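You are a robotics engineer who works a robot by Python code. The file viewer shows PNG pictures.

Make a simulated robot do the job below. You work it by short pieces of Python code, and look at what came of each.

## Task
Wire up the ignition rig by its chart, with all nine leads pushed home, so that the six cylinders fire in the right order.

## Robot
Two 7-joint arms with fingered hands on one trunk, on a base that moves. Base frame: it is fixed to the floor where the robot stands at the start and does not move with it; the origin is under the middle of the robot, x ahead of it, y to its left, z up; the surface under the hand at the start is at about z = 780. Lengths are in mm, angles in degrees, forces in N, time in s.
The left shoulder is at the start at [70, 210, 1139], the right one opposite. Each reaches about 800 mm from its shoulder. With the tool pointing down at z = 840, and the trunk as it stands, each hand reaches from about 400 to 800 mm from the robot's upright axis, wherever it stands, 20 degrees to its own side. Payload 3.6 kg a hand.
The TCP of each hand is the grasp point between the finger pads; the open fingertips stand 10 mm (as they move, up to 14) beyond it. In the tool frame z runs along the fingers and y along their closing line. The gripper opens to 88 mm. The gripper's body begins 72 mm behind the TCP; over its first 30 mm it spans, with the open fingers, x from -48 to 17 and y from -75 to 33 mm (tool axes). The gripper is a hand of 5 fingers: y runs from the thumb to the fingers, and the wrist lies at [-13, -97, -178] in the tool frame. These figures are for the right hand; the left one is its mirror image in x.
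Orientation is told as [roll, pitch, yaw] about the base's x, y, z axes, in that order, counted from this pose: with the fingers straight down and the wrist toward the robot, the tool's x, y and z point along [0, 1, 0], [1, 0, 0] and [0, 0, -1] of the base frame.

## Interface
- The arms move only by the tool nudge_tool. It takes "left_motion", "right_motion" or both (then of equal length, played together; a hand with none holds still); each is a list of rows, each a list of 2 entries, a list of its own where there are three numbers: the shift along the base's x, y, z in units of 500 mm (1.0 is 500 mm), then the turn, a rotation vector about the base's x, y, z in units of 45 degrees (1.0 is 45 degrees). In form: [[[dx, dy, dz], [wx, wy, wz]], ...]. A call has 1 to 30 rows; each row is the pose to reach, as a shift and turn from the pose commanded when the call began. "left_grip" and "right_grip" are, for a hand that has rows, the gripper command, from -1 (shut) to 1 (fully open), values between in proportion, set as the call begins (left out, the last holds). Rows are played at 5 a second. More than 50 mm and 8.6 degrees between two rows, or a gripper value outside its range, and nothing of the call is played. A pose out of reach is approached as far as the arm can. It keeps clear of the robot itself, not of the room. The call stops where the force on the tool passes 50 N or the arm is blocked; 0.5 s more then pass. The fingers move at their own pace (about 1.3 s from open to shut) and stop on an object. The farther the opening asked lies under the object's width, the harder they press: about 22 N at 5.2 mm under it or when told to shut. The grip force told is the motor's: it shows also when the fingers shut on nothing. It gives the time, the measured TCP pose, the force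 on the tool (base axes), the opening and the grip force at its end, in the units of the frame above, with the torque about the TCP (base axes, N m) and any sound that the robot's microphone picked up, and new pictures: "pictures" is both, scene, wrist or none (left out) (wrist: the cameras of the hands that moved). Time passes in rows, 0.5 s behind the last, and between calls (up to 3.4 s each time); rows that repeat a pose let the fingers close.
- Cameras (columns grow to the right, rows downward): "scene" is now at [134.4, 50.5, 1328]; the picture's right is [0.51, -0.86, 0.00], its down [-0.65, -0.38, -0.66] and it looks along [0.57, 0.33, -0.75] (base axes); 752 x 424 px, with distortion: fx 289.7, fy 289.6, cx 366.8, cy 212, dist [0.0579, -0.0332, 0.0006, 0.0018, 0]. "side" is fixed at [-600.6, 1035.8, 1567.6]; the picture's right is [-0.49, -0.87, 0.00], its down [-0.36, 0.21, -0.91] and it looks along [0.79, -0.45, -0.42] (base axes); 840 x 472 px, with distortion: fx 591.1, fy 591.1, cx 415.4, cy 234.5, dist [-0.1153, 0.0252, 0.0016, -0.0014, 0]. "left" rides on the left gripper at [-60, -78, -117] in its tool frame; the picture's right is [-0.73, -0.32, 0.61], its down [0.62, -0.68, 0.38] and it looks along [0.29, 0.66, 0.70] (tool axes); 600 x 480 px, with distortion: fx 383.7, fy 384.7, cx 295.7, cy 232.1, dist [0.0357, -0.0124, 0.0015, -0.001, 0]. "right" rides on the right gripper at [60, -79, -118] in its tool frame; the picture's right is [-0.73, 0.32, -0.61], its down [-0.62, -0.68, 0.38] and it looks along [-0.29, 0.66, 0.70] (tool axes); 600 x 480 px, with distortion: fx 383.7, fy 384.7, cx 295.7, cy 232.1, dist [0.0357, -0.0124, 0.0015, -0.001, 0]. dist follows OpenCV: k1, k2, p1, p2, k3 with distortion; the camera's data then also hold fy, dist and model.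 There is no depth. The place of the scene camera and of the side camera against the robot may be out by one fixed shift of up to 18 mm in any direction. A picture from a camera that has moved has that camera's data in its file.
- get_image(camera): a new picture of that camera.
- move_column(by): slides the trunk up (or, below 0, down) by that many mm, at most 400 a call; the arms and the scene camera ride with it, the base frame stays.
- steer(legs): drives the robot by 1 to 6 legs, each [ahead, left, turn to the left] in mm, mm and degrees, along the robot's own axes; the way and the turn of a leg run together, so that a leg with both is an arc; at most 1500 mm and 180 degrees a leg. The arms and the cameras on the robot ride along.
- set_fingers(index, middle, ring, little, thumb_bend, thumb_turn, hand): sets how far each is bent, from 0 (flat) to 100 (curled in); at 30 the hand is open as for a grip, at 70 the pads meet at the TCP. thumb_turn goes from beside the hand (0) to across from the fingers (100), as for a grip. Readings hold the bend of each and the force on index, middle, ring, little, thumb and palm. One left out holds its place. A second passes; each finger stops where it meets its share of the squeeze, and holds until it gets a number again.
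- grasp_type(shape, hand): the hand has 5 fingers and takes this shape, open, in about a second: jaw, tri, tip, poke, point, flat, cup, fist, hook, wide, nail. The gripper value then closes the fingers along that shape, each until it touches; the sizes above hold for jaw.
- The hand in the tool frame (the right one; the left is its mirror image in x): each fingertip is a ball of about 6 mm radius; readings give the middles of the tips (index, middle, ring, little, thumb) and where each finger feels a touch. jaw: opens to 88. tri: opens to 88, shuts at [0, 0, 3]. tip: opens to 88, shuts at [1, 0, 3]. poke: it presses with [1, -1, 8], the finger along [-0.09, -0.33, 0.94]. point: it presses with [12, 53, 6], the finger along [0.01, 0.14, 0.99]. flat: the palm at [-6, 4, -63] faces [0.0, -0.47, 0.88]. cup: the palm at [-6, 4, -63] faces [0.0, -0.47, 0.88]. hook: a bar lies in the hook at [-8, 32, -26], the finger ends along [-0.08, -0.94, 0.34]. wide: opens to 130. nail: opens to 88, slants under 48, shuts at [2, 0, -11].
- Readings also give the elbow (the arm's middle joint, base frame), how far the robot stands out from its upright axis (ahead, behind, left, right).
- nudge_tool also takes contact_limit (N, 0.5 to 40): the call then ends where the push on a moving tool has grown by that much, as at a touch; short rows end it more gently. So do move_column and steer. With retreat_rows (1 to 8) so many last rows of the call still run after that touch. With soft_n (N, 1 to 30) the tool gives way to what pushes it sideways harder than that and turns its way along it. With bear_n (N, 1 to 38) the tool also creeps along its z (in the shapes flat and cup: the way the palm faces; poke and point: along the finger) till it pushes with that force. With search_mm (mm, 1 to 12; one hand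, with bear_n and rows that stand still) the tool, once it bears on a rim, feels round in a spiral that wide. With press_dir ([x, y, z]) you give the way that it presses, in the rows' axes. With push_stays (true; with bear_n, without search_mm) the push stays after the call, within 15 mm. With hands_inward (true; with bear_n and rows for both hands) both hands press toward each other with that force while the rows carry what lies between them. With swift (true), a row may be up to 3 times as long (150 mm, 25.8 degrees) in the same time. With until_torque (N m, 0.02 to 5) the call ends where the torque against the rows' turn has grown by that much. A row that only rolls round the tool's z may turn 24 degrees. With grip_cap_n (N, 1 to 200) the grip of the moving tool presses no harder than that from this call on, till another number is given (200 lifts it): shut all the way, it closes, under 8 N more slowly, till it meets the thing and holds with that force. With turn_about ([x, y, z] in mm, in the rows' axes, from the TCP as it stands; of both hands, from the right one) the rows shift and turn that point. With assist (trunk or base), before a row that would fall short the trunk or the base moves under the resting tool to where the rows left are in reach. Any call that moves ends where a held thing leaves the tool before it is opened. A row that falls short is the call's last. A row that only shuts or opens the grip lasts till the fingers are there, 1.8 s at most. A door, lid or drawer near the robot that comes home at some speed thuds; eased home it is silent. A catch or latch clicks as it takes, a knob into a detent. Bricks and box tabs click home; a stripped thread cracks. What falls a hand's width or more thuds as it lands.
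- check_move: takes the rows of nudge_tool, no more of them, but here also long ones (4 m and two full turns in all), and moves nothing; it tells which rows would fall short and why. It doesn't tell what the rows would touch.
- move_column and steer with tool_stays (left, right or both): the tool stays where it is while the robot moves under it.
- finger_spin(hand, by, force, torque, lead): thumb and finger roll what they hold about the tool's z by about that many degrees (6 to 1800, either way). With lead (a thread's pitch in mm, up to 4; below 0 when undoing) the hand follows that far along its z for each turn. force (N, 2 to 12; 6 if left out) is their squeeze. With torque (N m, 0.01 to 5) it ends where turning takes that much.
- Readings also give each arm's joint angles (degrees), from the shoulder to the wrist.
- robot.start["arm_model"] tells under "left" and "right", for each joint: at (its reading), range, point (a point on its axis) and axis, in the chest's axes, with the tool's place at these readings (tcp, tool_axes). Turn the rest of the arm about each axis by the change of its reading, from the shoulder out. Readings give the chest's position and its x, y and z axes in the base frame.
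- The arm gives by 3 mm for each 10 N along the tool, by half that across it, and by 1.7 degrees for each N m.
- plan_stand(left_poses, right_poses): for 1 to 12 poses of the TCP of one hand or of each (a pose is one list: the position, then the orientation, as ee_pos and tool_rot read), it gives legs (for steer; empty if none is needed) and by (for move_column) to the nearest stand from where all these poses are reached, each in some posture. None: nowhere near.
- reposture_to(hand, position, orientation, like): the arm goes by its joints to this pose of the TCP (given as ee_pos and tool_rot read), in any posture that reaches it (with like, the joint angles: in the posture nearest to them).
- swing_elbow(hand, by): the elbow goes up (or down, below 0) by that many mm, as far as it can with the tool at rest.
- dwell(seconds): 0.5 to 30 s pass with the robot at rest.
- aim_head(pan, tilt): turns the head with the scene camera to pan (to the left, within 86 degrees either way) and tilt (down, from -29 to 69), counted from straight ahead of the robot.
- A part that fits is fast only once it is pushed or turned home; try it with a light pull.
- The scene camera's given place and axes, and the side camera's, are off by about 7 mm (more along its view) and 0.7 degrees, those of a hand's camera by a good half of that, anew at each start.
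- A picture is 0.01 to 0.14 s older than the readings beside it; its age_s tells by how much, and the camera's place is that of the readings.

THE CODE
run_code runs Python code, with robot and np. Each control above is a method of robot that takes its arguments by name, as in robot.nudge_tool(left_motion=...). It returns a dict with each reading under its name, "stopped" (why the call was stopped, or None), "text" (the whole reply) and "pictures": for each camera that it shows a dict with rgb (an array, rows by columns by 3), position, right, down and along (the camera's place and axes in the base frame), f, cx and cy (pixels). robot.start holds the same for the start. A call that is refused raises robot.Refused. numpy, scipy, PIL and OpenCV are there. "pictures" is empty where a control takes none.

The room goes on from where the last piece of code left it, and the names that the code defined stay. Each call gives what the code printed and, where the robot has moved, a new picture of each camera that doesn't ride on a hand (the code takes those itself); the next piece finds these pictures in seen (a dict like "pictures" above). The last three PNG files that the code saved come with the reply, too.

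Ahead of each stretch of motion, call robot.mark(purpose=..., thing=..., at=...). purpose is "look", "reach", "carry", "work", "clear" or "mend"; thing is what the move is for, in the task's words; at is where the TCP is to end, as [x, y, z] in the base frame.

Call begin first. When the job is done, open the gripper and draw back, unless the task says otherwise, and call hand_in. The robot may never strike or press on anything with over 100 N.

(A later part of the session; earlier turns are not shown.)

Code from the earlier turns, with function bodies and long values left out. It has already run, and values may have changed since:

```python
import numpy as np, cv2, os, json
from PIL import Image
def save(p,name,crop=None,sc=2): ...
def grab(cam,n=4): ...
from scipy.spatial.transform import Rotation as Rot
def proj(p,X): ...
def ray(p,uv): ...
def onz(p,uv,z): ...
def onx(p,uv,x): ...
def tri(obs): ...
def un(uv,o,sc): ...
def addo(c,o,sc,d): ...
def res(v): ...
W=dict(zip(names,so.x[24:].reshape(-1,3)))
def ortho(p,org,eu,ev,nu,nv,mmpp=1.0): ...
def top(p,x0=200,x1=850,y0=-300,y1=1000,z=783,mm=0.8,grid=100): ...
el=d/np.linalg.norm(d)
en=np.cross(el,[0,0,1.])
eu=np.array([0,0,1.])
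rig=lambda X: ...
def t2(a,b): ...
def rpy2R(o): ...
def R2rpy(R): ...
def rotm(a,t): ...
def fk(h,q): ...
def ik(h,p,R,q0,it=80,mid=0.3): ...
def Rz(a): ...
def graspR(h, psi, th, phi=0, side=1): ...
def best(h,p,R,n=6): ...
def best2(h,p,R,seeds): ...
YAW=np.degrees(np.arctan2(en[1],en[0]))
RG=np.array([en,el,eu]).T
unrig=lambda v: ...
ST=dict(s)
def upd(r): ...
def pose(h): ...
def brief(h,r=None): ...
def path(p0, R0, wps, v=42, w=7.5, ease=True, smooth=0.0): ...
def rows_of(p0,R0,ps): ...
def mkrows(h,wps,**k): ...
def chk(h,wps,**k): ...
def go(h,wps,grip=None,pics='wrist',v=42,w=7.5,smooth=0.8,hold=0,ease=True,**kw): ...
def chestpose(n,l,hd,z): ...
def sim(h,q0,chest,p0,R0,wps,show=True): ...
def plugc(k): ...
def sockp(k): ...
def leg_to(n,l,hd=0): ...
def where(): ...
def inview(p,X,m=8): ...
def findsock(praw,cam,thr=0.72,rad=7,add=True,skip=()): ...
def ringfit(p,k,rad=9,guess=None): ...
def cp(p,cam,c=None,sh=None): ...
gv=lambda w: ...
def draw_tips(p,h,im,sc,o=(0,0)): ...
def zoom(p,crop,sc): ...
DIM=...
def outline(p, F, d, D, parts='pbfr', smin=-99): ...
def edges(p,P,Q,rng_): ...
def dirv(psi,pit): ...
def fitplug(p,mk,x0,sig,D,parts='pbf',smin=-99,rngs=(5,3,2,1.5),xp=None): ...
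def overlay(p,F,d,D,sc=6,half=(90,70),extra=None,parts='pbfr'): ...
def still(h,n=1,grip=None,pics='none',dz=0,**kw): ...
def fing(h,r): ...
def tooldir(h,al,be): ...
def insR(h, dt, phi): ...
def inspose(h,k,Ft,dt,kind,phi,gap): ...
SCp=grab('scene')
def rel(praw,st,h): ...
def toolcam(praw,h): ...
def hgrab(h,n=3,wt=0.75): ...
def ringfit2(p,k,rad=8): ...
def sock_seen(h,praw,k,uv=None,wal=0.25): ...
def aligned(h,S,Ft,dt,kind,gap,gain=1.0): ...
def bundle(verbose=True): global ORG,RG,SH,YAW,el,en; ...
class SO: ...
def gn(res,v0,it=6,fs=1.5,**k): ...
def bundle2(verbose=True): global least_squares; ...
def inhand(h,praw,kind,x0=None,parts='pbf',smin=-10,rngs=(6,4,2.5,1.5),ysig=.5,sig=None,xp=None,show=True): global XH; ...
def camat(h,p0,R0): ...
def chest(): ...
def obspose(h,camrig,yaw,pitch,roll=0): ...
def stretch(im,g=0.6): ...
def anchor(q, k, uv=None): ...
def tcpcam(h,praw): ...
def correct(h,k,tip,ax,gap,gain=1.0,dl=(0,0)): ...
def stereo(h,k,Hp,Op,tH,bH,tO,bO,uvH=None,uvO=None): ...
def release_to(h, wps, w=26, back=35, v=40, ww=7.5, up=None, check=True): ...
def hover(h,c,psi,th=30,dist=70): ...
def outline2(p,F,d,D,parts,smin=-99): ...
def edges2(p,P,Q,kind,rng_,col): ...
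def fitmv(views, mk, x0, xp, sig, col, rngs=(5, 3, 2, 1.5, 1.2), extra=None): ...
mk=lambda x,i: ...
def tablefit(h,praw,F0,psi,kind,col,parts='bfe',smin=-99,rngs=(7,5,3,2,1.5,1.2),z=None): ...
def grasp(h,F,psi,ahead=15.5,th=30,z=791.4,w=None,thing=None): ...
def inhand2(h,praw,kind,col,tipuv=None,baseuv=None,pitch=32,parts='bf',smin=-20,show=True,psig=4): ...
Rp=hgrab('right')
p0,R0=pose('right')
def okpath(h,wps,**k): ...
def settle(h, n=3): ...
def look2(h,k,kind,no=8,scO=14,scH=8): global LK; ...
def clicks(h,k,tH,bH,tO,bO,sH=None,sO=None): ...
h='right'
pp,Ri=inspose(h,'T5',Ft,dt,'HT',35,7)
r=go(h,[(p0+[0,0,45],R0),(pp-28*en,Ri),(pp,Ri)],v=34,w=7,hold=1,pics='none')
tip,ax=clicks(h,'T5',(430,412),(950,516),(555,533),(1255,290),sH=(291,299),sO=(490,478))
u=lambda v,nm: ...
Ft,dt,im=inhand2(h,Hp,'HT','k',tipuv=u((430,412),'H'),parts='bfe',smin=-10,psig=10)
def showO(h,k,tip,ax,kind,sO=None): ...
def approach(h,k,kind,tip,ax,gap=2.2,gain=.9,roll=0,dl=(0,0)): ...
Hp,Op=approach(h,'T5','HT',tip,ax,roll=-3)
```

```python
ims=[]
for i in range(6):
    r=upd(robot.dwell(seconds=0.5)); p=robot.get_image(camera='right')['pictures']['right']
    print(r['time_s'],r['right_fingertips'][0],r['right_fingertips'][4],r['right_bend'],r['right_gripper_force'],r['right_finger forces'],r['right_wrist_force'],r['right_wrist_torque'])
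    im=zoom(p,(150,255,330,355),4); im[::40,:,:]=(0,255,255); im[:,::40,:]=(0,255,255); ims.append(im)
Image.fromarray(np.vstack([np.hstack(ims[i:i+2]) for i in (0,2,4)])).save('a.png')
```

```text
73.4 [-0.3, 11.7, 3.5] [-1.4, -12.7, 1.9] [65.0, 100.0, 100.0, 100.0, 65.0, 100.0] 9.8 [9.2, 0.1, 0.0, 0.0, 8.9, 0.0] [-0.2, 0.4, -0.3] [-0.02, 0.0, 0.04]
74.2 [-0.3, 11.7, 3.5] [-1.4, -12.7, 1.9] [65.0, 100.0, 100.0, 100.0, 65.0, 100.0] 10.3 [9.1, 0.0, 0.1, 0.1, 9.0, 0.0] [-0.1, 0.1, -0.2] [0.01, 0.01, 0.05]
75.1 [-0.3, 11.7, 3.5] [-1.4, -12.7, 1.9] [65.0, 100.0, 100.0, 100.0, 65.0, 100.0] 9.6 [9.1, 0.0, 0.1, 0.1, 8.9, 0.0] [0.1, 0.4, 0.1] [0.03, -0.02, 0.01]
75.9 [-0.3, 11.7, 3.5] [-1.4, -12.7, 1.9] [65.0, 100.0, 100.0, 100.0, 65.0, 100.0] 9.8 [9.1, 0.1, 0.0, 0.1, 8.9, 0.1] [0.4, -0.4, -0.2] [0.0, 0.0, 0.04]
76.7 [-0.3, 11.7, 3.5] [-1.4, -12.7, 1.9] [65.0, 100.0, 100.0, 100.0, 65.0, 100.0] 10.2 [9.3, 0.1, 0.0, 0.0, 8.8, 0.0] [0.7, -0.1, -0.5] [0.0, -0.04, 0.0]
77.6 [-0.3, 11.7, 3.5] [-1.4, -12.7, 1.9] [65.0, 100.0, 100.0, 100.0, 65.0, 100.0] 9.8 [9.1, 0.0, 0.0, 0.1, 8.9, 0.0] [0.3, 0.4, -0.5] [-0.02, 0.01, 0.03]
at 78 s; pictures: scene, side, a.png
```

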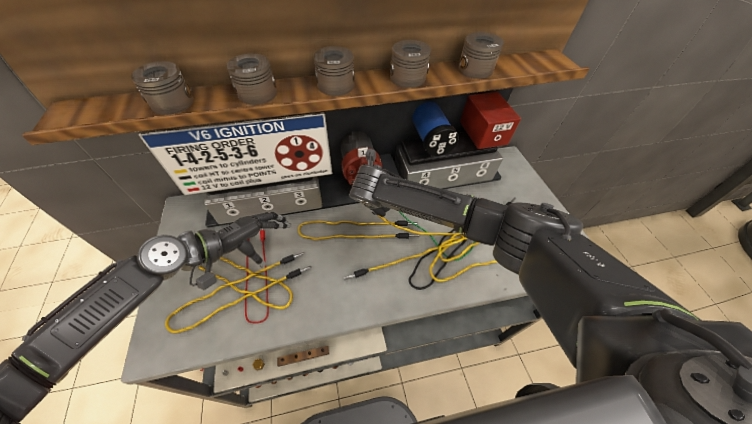

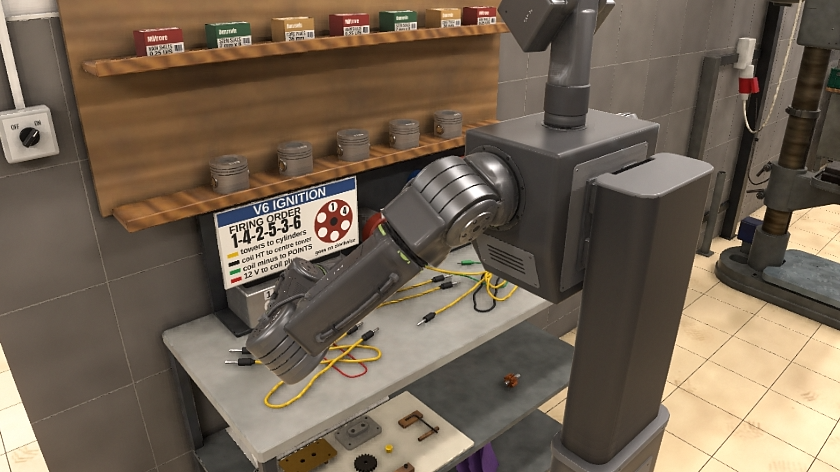

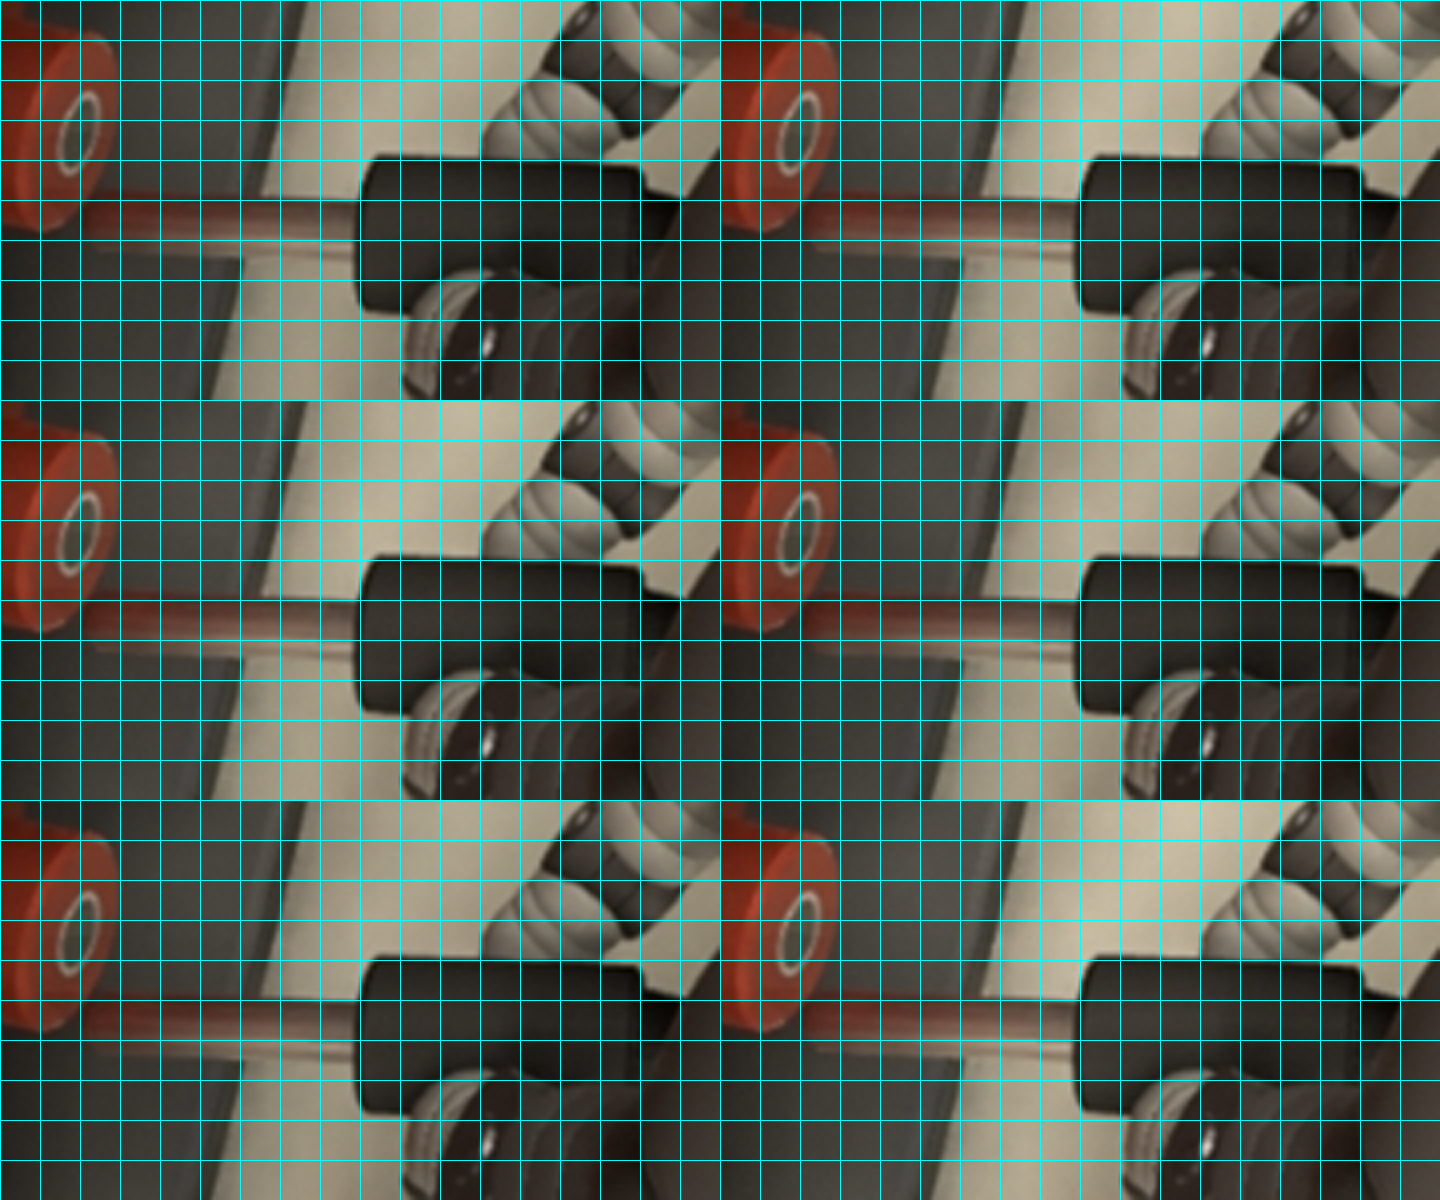

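```python
tip,ax=clicks(h,'T5',(308,478),(860,503),(478,497),(1215,330),sH=(294,315),sO=(490,478))
Ft,dt,im=inhand2(h,LK['H'][0],'HT','k',tipuv=u((308,478),'H'),parts='bfe',smin=-10,psig=10)
showO(h,'T5',tip,ax,'HT',sO=(490,478))
```

```text
anchor shifts [-0.1  0.3 -0. ] [-0.3 -0.3 -0.1] | tip-socket [-3.8  7.8  1.8] axis l,z [8.7 2.6] obs px resid [-0.6  0.1]
tool tip [ 31.  -10.5  32.3] pitch 41.5 yaw -14.9
in hand: ahead,y,up,pitch,yaw [ 13.6  -0.   -1.4  42.1 -13.7] rms 0.28 sd [0.2 0.3 0.5 0.8 0.5] tip [ 30.9 -10.4  32.1]
at 78 s; pictures: b.png
```

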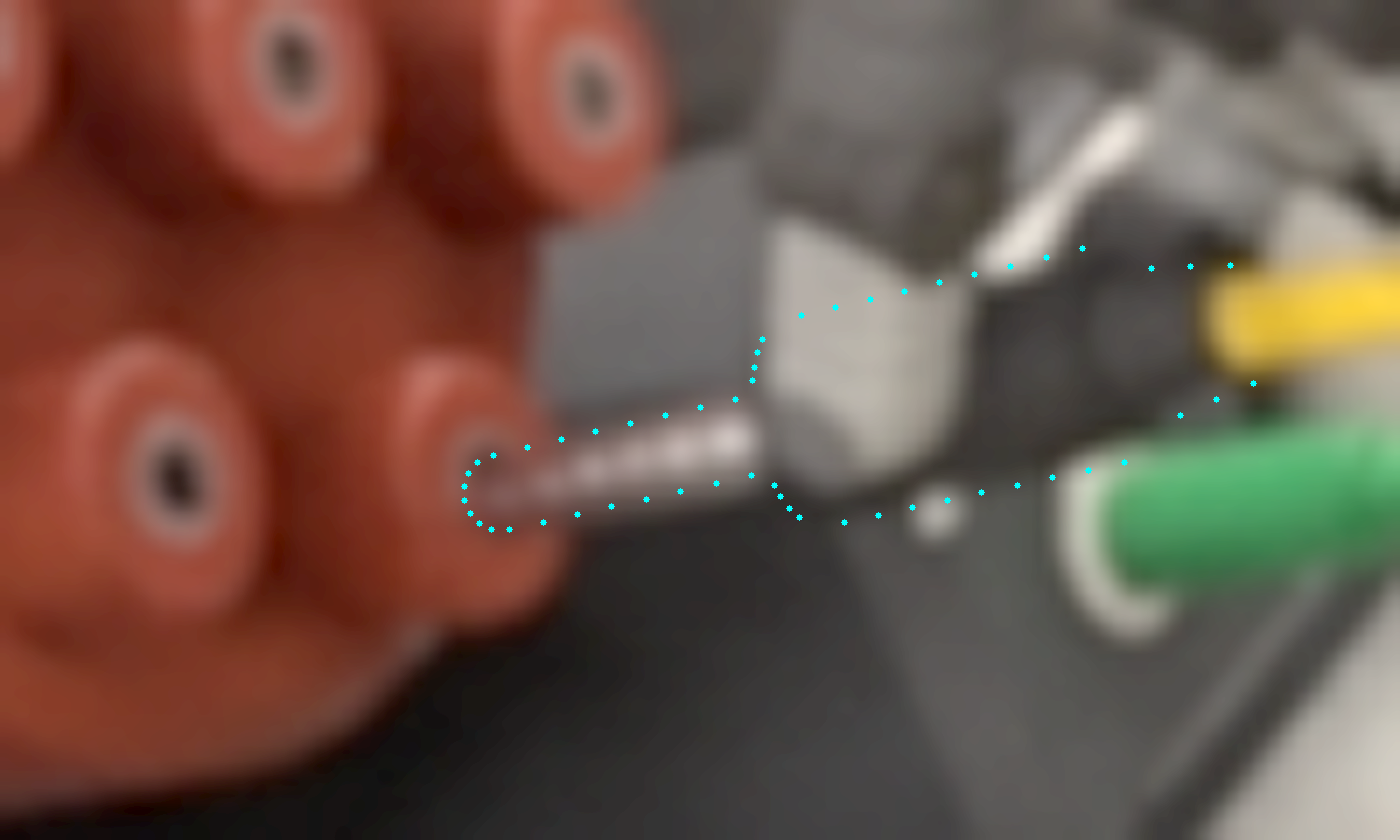

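```python
Hp,Op=approach(h,'T5','HT',tip,ax,gap=1.8,gain=0.15)
```

```text
t 82.7 stop None | right [614.0, 374.3, 869.0] [34.5, 32.3, -87.0] F [0.7, -1.4, 0.3] T [-0.04, 0.01, 0.01] w 10.5 g 9.9 q [ 51.  27. -72.  77.  28. -74. 172.]
tips [-0.3, 11.7, 3.5] [-1.4, -12.7, 1.9] ff [9.2, 0.0, 0.0, 0.1, 8.8, 0.0] touch [[0.3, 6.4, 2.9], None, None, None, [-0.8, -7.9, 2.5]] []
tracking [ 1.5 -1.7  0.9]
at 86 s; pictures: scene, side, H.png, O.png
```

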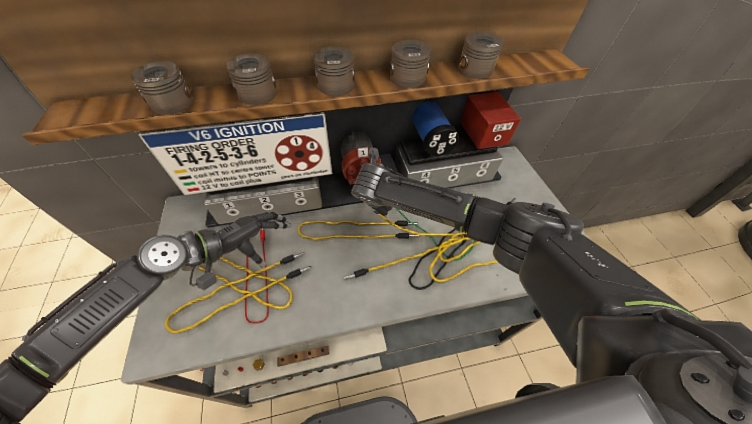

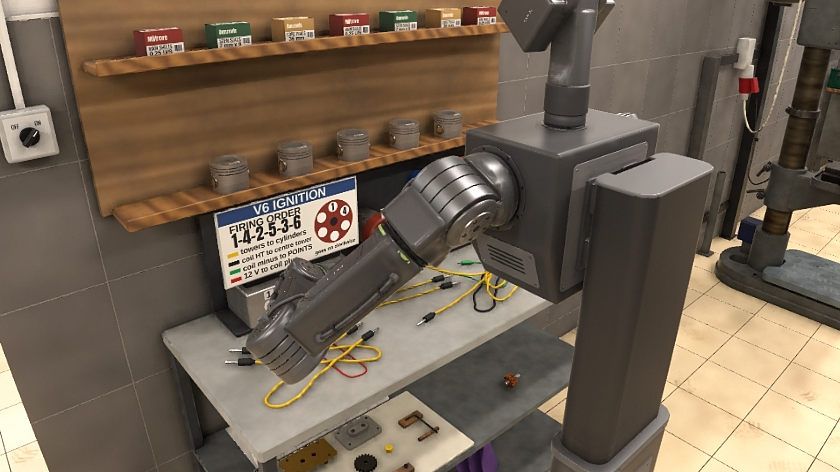

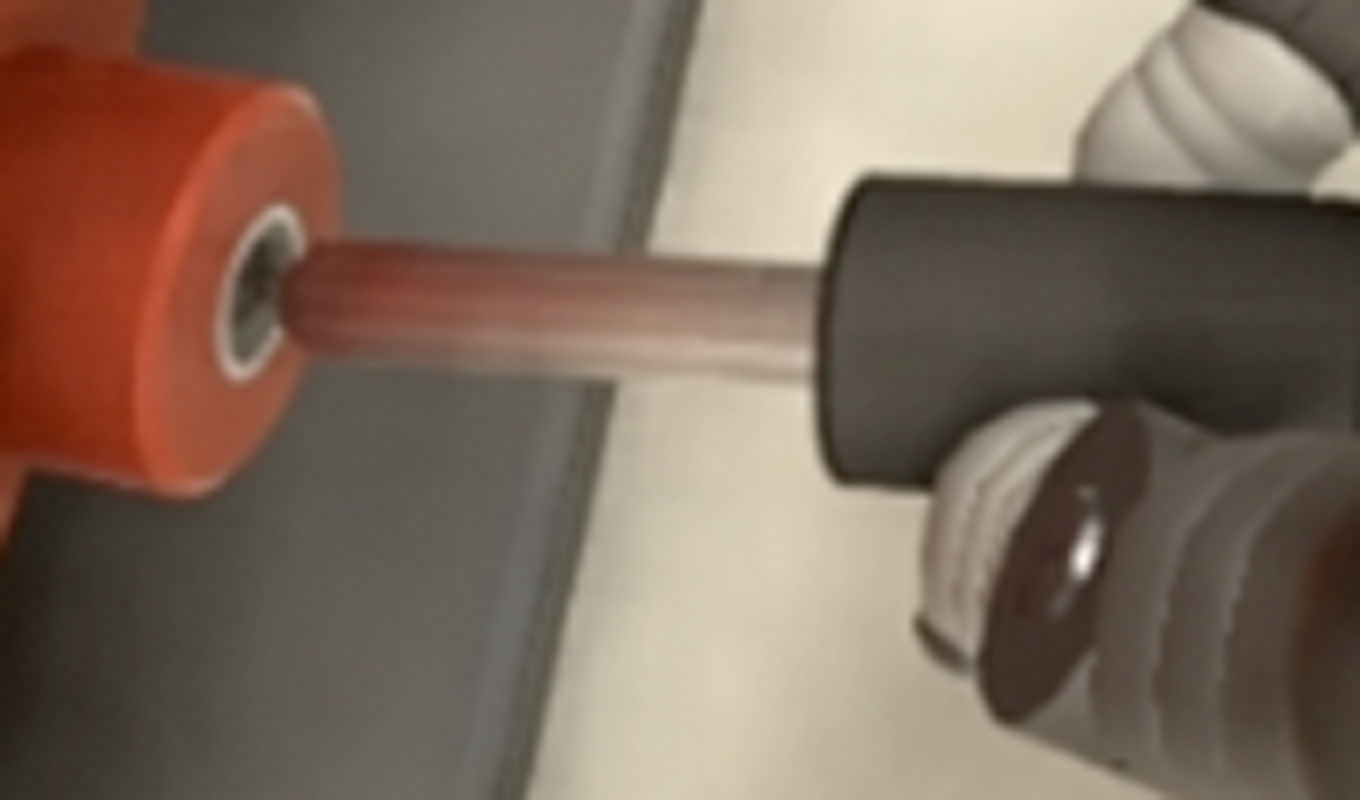

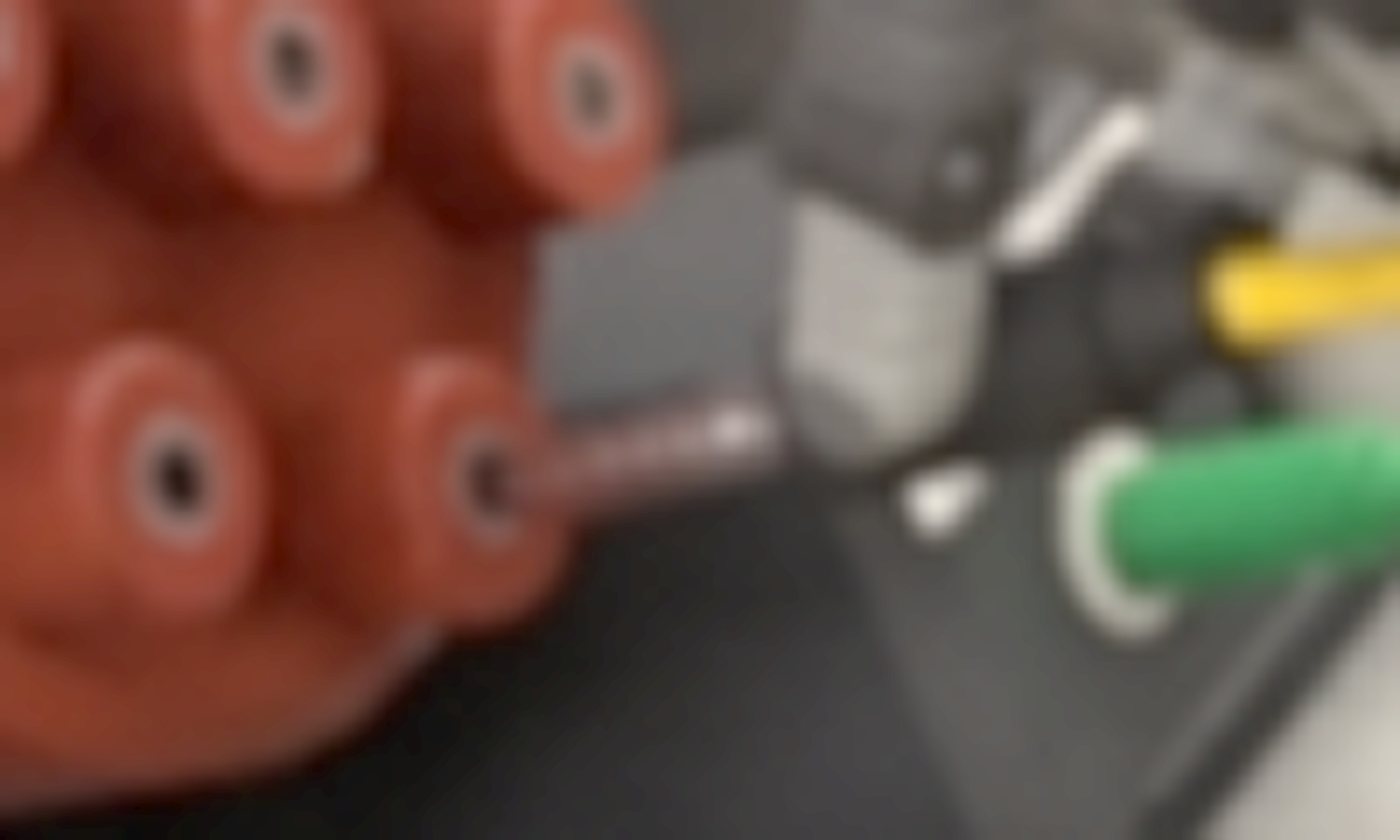

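```python
def enter(h,k,kind,tip,ax,depth=None,lim=5,thing=None):
    global INS
    p0,R0=pose(h); e=RG.T@(tip-W[k]); gap=-e[0]; fix=-(e[1]*el+e[2]*eu); D=DIM[kind]; L=D['lp']+14
    sw=L*(ax-(ax@en)*en); depth=depth or (16 if kind=='HT' else 6); s0,s1=(4,14) if kind=='HT' else (3,7)
    INS=dict(p0=p0,R0=R0,home=p0+fix+sw+(gap+D['lp']-L*(1-ax@en))*en,k=k,kind=kind)
    if thing: robot.mark(purpose='work',thing=thing,at=INS['home'].tolist())
    ts=[-gap+min(.6,gap*.3),-gap*.4] if np.linalg.norm(fix)>.8 else []
    ts+=list(np.arange(.5,5,1.5))+list(np.linspace(6,depth,max(1,int(np.ceil((depth-6)/3))+1)))
    ps=[(p0+fix+(gap+t)*en+sw*np.clip((t-s0)/(s1-s0),0,1),R0) for t in ts]
    r=upd(robot.nudge_tool(**{h+'_motion':rows_of(p0,R0,ps)},contact_limit=lim)); brief(h); fing(h,r)
    INS['depth']=(pose(h)[0]-p0)@en-gap; print('depth %.1f'%INS['depth'],'to home',RG.T@(INS['home']-pose(h)[0]),'F rig',RG.T@ST[h+'_wrist_force']); return r
def home(h,lim=20,over=9,step=3):
    p0,R0=pose(h); e=INS['home']-p0; n=e@en; lat=e-n*en
    ts=list(np.arange(step,max(n-2,0),step)); t=ts[-1] if ts else 0; ts+=list(np.arange(t+2,n+over+1,2))
    ps=[(p0+t*en+lat*min(1,t/5),R0) for t in ts]
    r=upd(robot.nudge_tool(**{h+'_motion':rows_of(p0,R0,ps)},contact_limit=lim)); brief(h); fing(h,r)
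    print('to home',RG.T@(INS['home']-pose(h)[0]),'F rig',RG.T@ST[h+'_wrist_force'],'HEARD',r.get('heard')); return r
def snapH(h,name='a.png'):
    p=hgrab(h,2); c=(150,235,370,375) if h=='right' else (222,235,442,375); Image.fromarray(stretch(zoom(p,c,5),.75)).save(name); return p
tip,ax=clicks(h,'T5',(280,298),(820,325),(500,490),(1215,303),sH=(262,292),sO=(490,478))
r=enter(h,'T5','HT',tip,ax,thing='yellow lead into the bottom tower'); snapH(h);
```

```text
anchor shifts [-1.1  1.6 -0.4] [-0.3 -0.3 -0.1] | tip-socket [-0.6  0.2 -1.1] axis l,z [7.5 0.4] obs px resid [-0.  0.]
tool tip [ 30.7 -10.1  34. ] pitch 42.9 yaw -13.7
t 89.0 stop stopped in row 10 (right hand): the force on the tool changed by as much as was asked; the commanded pose now lies on the row's line, as far along as the tool got | right [624.4, 381.5, 869.9] [34.5, 32.2, -87.2] F [1.5, -1.3, 0.2] T [0.0, -0.05, -0.04] w 7.8 g 17.7 q [ 52.  25. -72.  72.  28. -73. 171.]
tips [1.8, 9.2, 4.1] [-3.0, -10.2, 2.1] ff [18.3, 0.0, 0.1, 0.1, 16.7, 0.0] touch [[1.9, 7.9, 2.6], None, None, None, [-2.9, -7.3, 1.8]] []
depth 11.1 to home [18.5  0.6  0.6] F rig [ 1.2 -1.6  0.2]
at 89 s; pictures: scene, side, a.png
```

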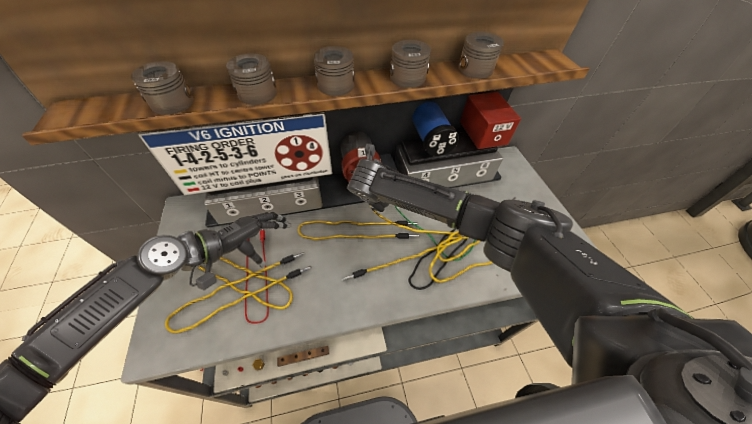

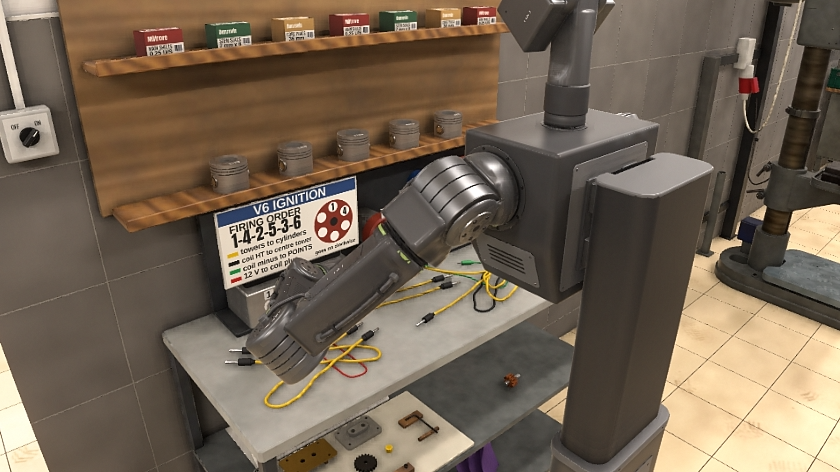

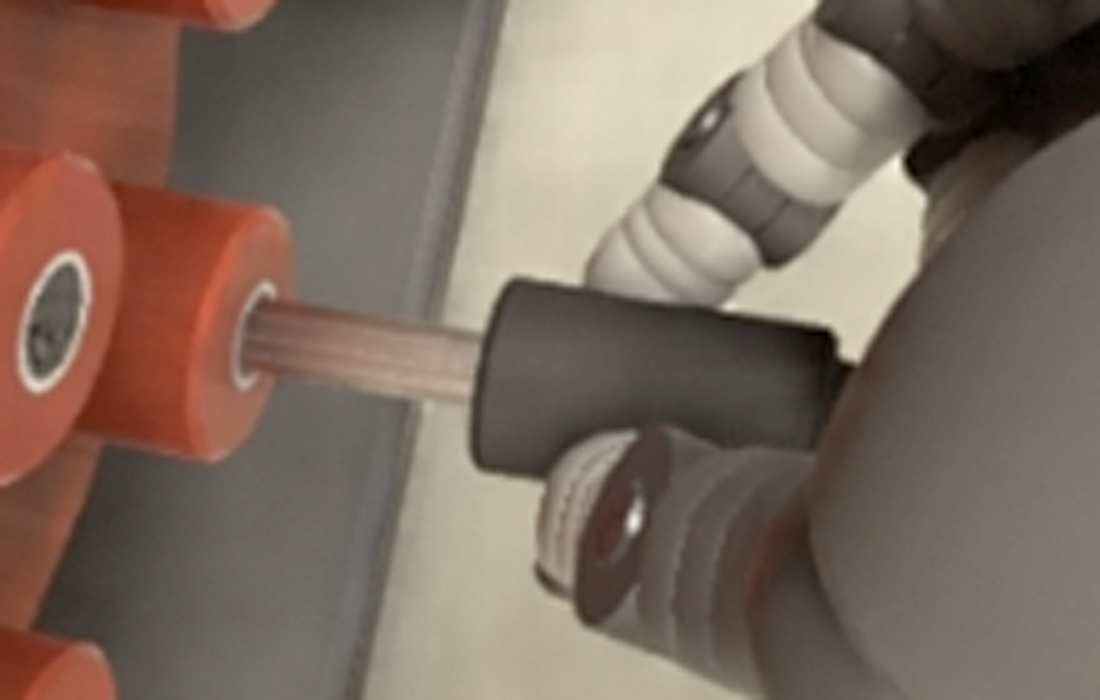

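```python
r=home(h,lim=22); snapH(h);
```

```text
t 91.8 stop None | right [644.7, 387.3, 871.3] [34.3, 32.1, -87.6] F [-14.2, -5.5, 2.4] T [0.0, 0.07, -0.08] w 6.7 g 22.1 q [ 54.  21. -71.  64.  29. -71. 167.]
tips [0.4, 9.1, 2.5] [-7.5, -8.8, 0.1] ff [23.2, 0.1, 0.0, 0.1, 22.3, 0.1] touch [[-0.4, 7.9, 2.9], None, None, None, [-6.3, -6.2, 1.1]] []
to home [-2.5 -1.  -0.8] F rig [-15.   -2.6   2.4] HEARD None
at 92 s; pictures: scene, side, a.png
```

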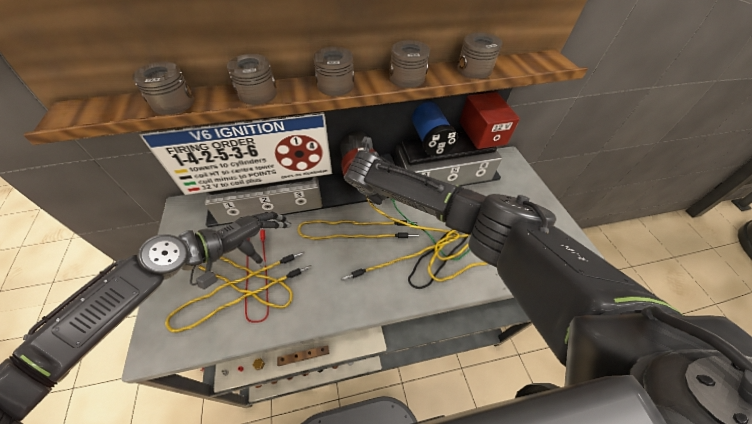

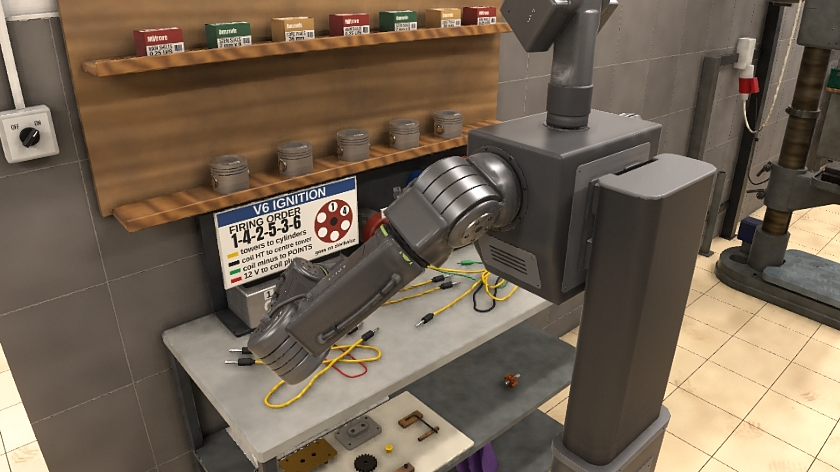

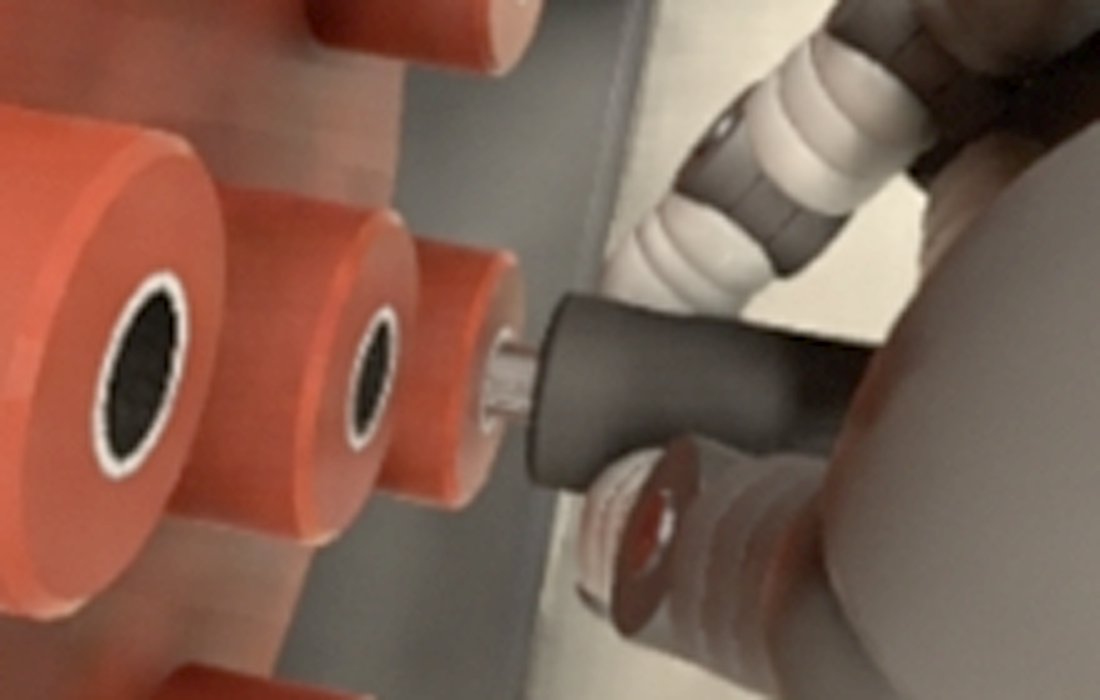

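```python
def press(h,dist,lim,lat=(0,0),step=1.5):
    p0,R0=pose(h); o=lat[0]*el+lat[1]*eu
    ps=[(p0+t*en+o*min(1,t/4),R0) for t in np.arange(step,dist+.1,step)]
    r=upd(robot.nudge_tool(**{h+'_motion':rows_of(p0,R0,ps)},contact_limit=lim)); brief(h); fing(h,r)
    print('to home',RG.T@(INS['home']-pose(h)[0]),'F rig',RG.T@ST[h+'_wrist_force'],'HEARD',r.get('heard')); return r
r=press(h,10.5,13,lat=(-.6,-.3)); snapH(h);
```

```text
t 93.8 stop None | right [650.4, 388.2, 871.7] [34.0, 32.1, -87.6] F [-23.1, -5.9, 2.8] T [0.05, 0.21, -0.13] w 6.7 g 22.5 q [ 54.  19. -70.  60.  30. -70. 166.]
tips [0.4, 9.1, 2.5] [-8.9, -9.4, 1.1] ff [22.6, 0.1, 0.0, 0.0, 22.8, 0.0] touch [[-1.1, 8.7, 2.9], None, None, None, [-7.7, -6.6, 1.1]] [('heard', 'snap')]
to home [-8.3 -0.8 -1.2] F rig [-23.8  -1.2   2.8] HEARD snap
at 94 s; pictures: scene, side, a.png
```

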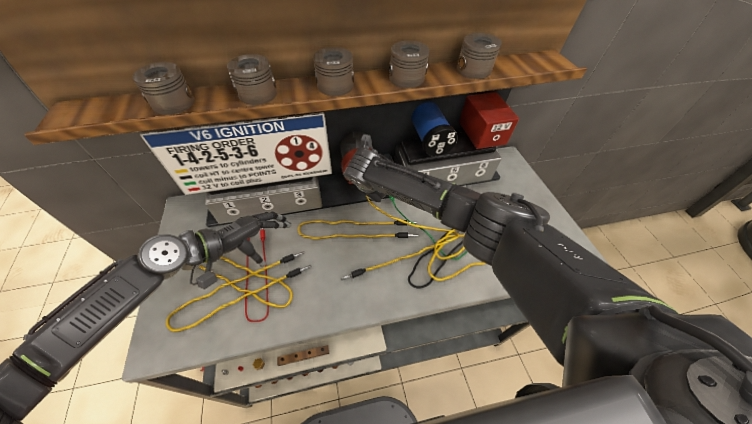

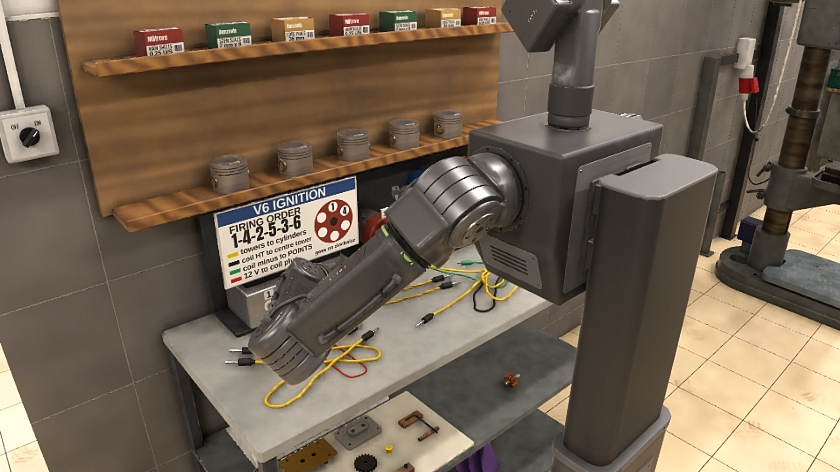

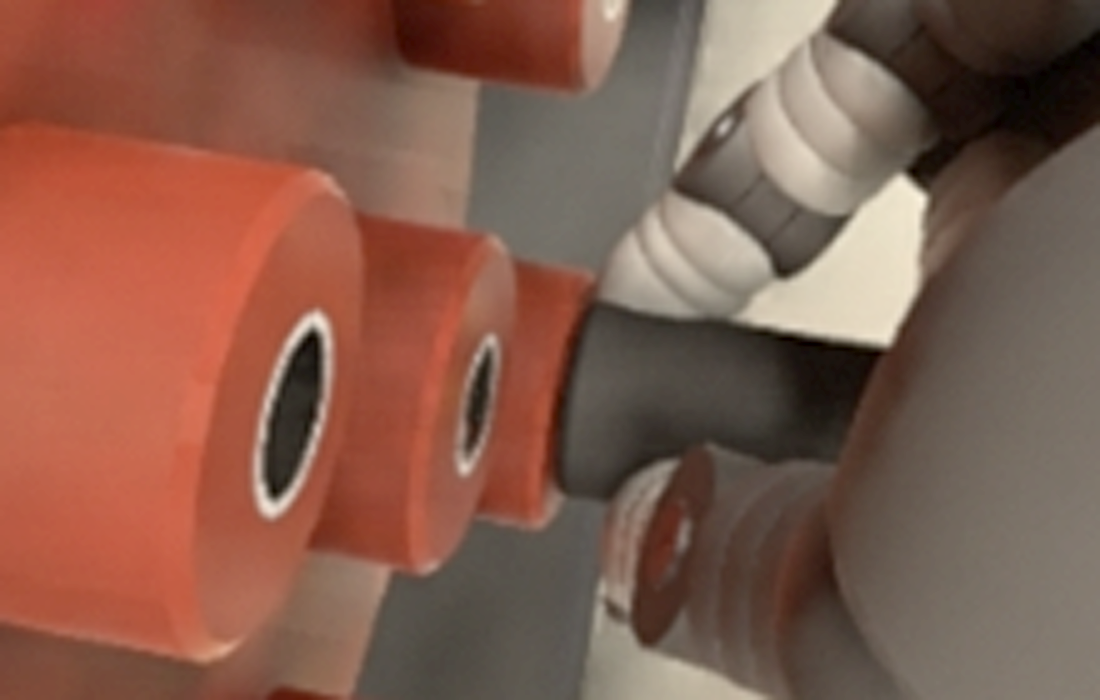

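```python
def pull(h,dist,thing):
    p0,R0=pose(h); robot.mark(purpose='work',thing='light pull on '+thing,at=(p0-.45*dist*en).tolist())
    ps=[(p0-t*dist*en,R0) for t in (.3,.6,.85,1,1,1)]
    r=upd(robot.nudge_tool(**{h+'_motion':rows_of(p0,R0,ps)})); brief(h); fing(h,r); print('moved',RG.T@(pose(h)[0]-p0),'F rig',RG.T@ST[h+'_wrist_force']); return r
r=pull(h,17,'the yellow lead at the bottom tower'); snapH(h)
def topview(name='b.png',n0=-400,n1=40,l0=-620,l1=620,mm=.8,cam='scene',z=786):
    global SCp
    SCp=grab(cam,4); q=cp(SCp,cam)
    im=ortho(q,unrig([n1,l1,z]),-el,-en,int((l1-l0)/mm),int((n1-n0)/mm),mm); g=50 if mm<.5 else 100
    for n in range(int(np.ceil(n0/g))*g,int(n1)+1,g):
        for l in range(int(np.ceil(l0/g))*g,int(l1)+1,g): cv2.drawMarker(im,(int((l1-l)/mm),int((n1-n)/mm)),(0,0,255),cv2.MARKER_CROSS,7,1)
        cv2.putText(im,str(n),(2,int((n1-n)/mm)+4),0,.45,(0,0,255),1)
    for l in range(int(np.ceil(l0/g))*g,int(l1)+1,g): cv2.putText(im,str(l),(int((l1-l)/mm)-12,12),0,.45,(0,255,255),1)
    Image.fromarray(im).save(name); global TV; TV=(n1,l1,mm,z)
def tv(uv): return unrig([TV[0]-uv[1]*TV[2],TV[1]-uv[0]*TV[2],TV[3]])
def plug_tv(neck,tip):
    a,b=tv(neck),tv(tip); d=b-a; psi=np.degrees(np.arctan2(d[1],d[0])); c=a+22*dirv(psi,0); c[2]=788; print('plug rig',rig(c),'psi rig %.0f'%((psi-YAW+180)%360-180),'len %.0f'%np.linalg.norm(d)); return c,psi
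topview()
```

```text
t 95.2 stop None | right [646.6, 386.8, 869.5] [34.7, 32.2, -87.3] F [8.3, -1.2, 0.2] T [-0.05, -0.01, -0.06] w 6.6 g 21.7 q [ 53.  21. -70.  65.  28. -71. 168.]
tips [0.4, 9.1, 2.5] [-4.6, -9.9, 0.8] ff [23.1, 0.1, 0.1, 0.0, 20.8, 0.0] touch [[0.8, 6.9, 3.7], None, None, None, [-3.4, -7.0, 1.0]] []
moved [-4.  -0.6 -2.2] F rig [ 7.9 -2.8  0.2]
at 95 s; pictures: scene, side, a.png, b.png
```

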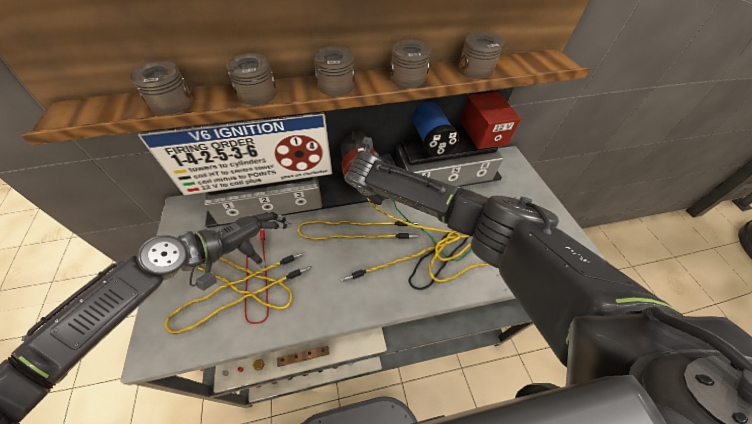

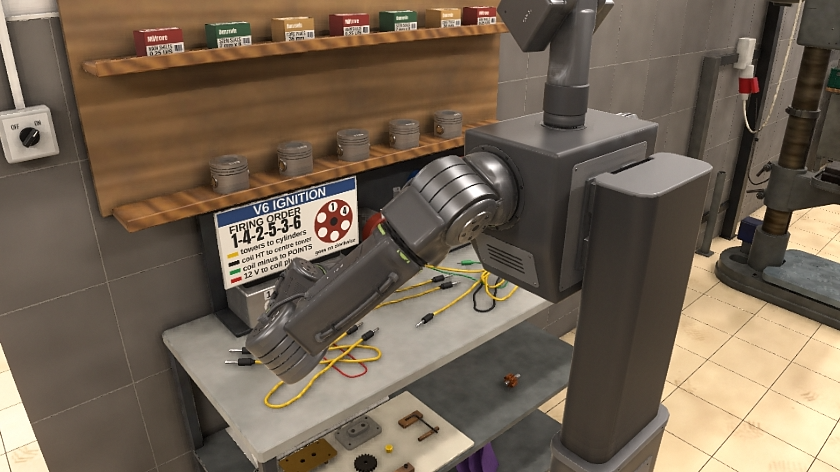

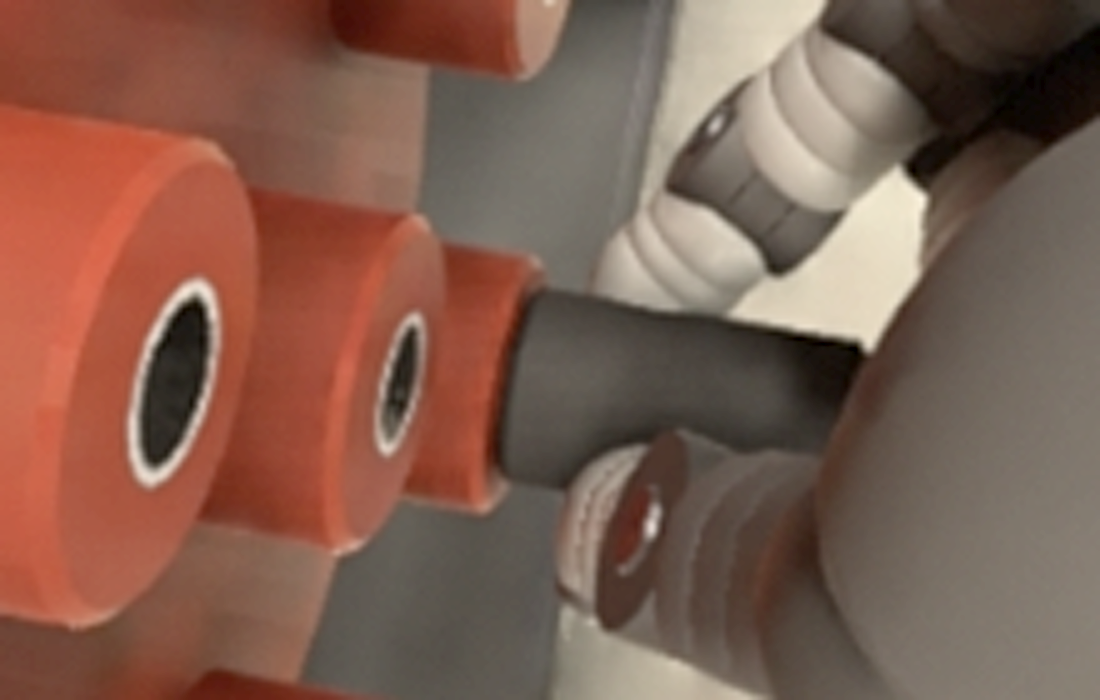

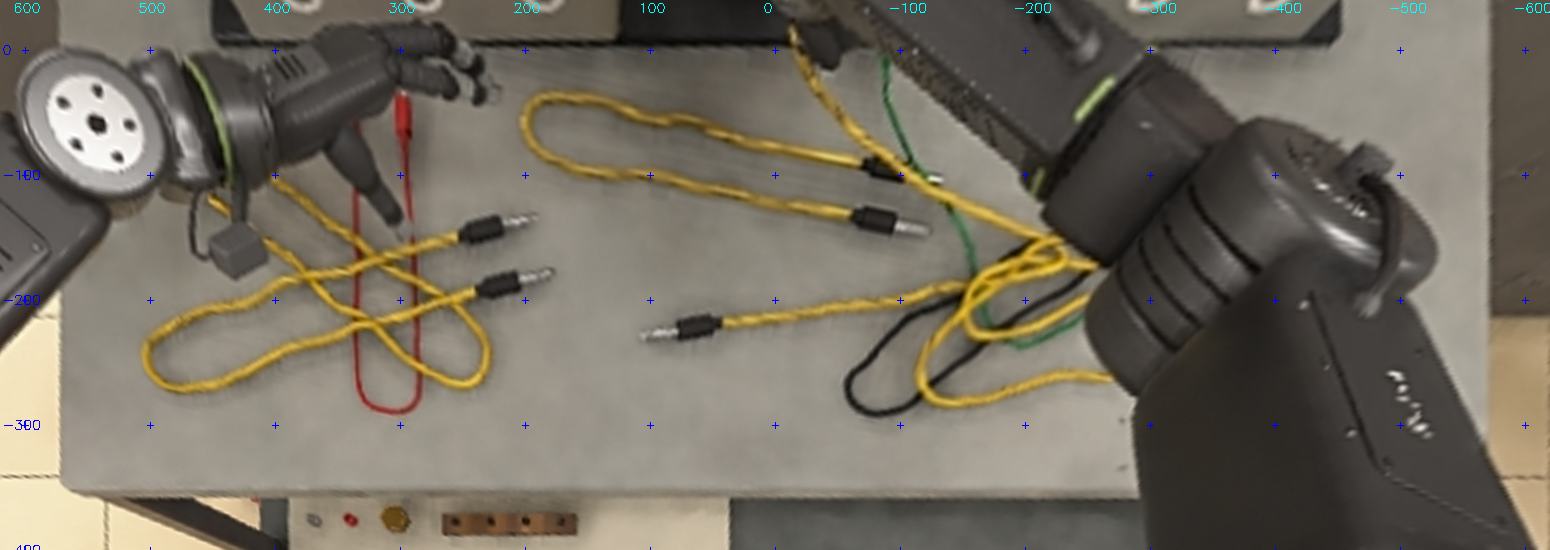

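```python
c,psi=plug_tv((720,323),(640,338)); hov,Rg=hover('right',c,psi)
robot.mark(purpose='reach',thing='yellow lead for cylinder 5, second plug',at=c.tolist())
p0,R0=pose('right')
r=release_to('right',[(unrig([-110,20,930]),graspR('right',YAW+35,32,12)),(hov+[0,0,15],Rg),(hov,Rg)],w=30)
Rp=hgrab('right'); F,psi,im=tablefit('right',Rp,c+15*dirv(psi,0),psi,'HT','k',rngs=(10,7,5,3,2,1.5,1.2)); Image.fromarray(im).save('a.png'); save(Rp,'c.png'); topview(l0=-600,l1=150,mm=.48)
```

```text
plug rig [-222.5   65.6  788. ] psi rig 101 len 65
t 101.4 stop None | right [434.7, 380.3, 848.4] [29.9, -0.2, 22.2] F [-0.1, -0.1, -0.5] T [-0.02, -0.03, 0.02] w 30.7 g 0.1 q [  55.   53. -101.  105.   13.  -21.   98.]
table fit [420.2 423.6 112.  787.   -0.5] rms 0.21
at 101 s; pictures: scene, side, a.png, c.png, b.png
```

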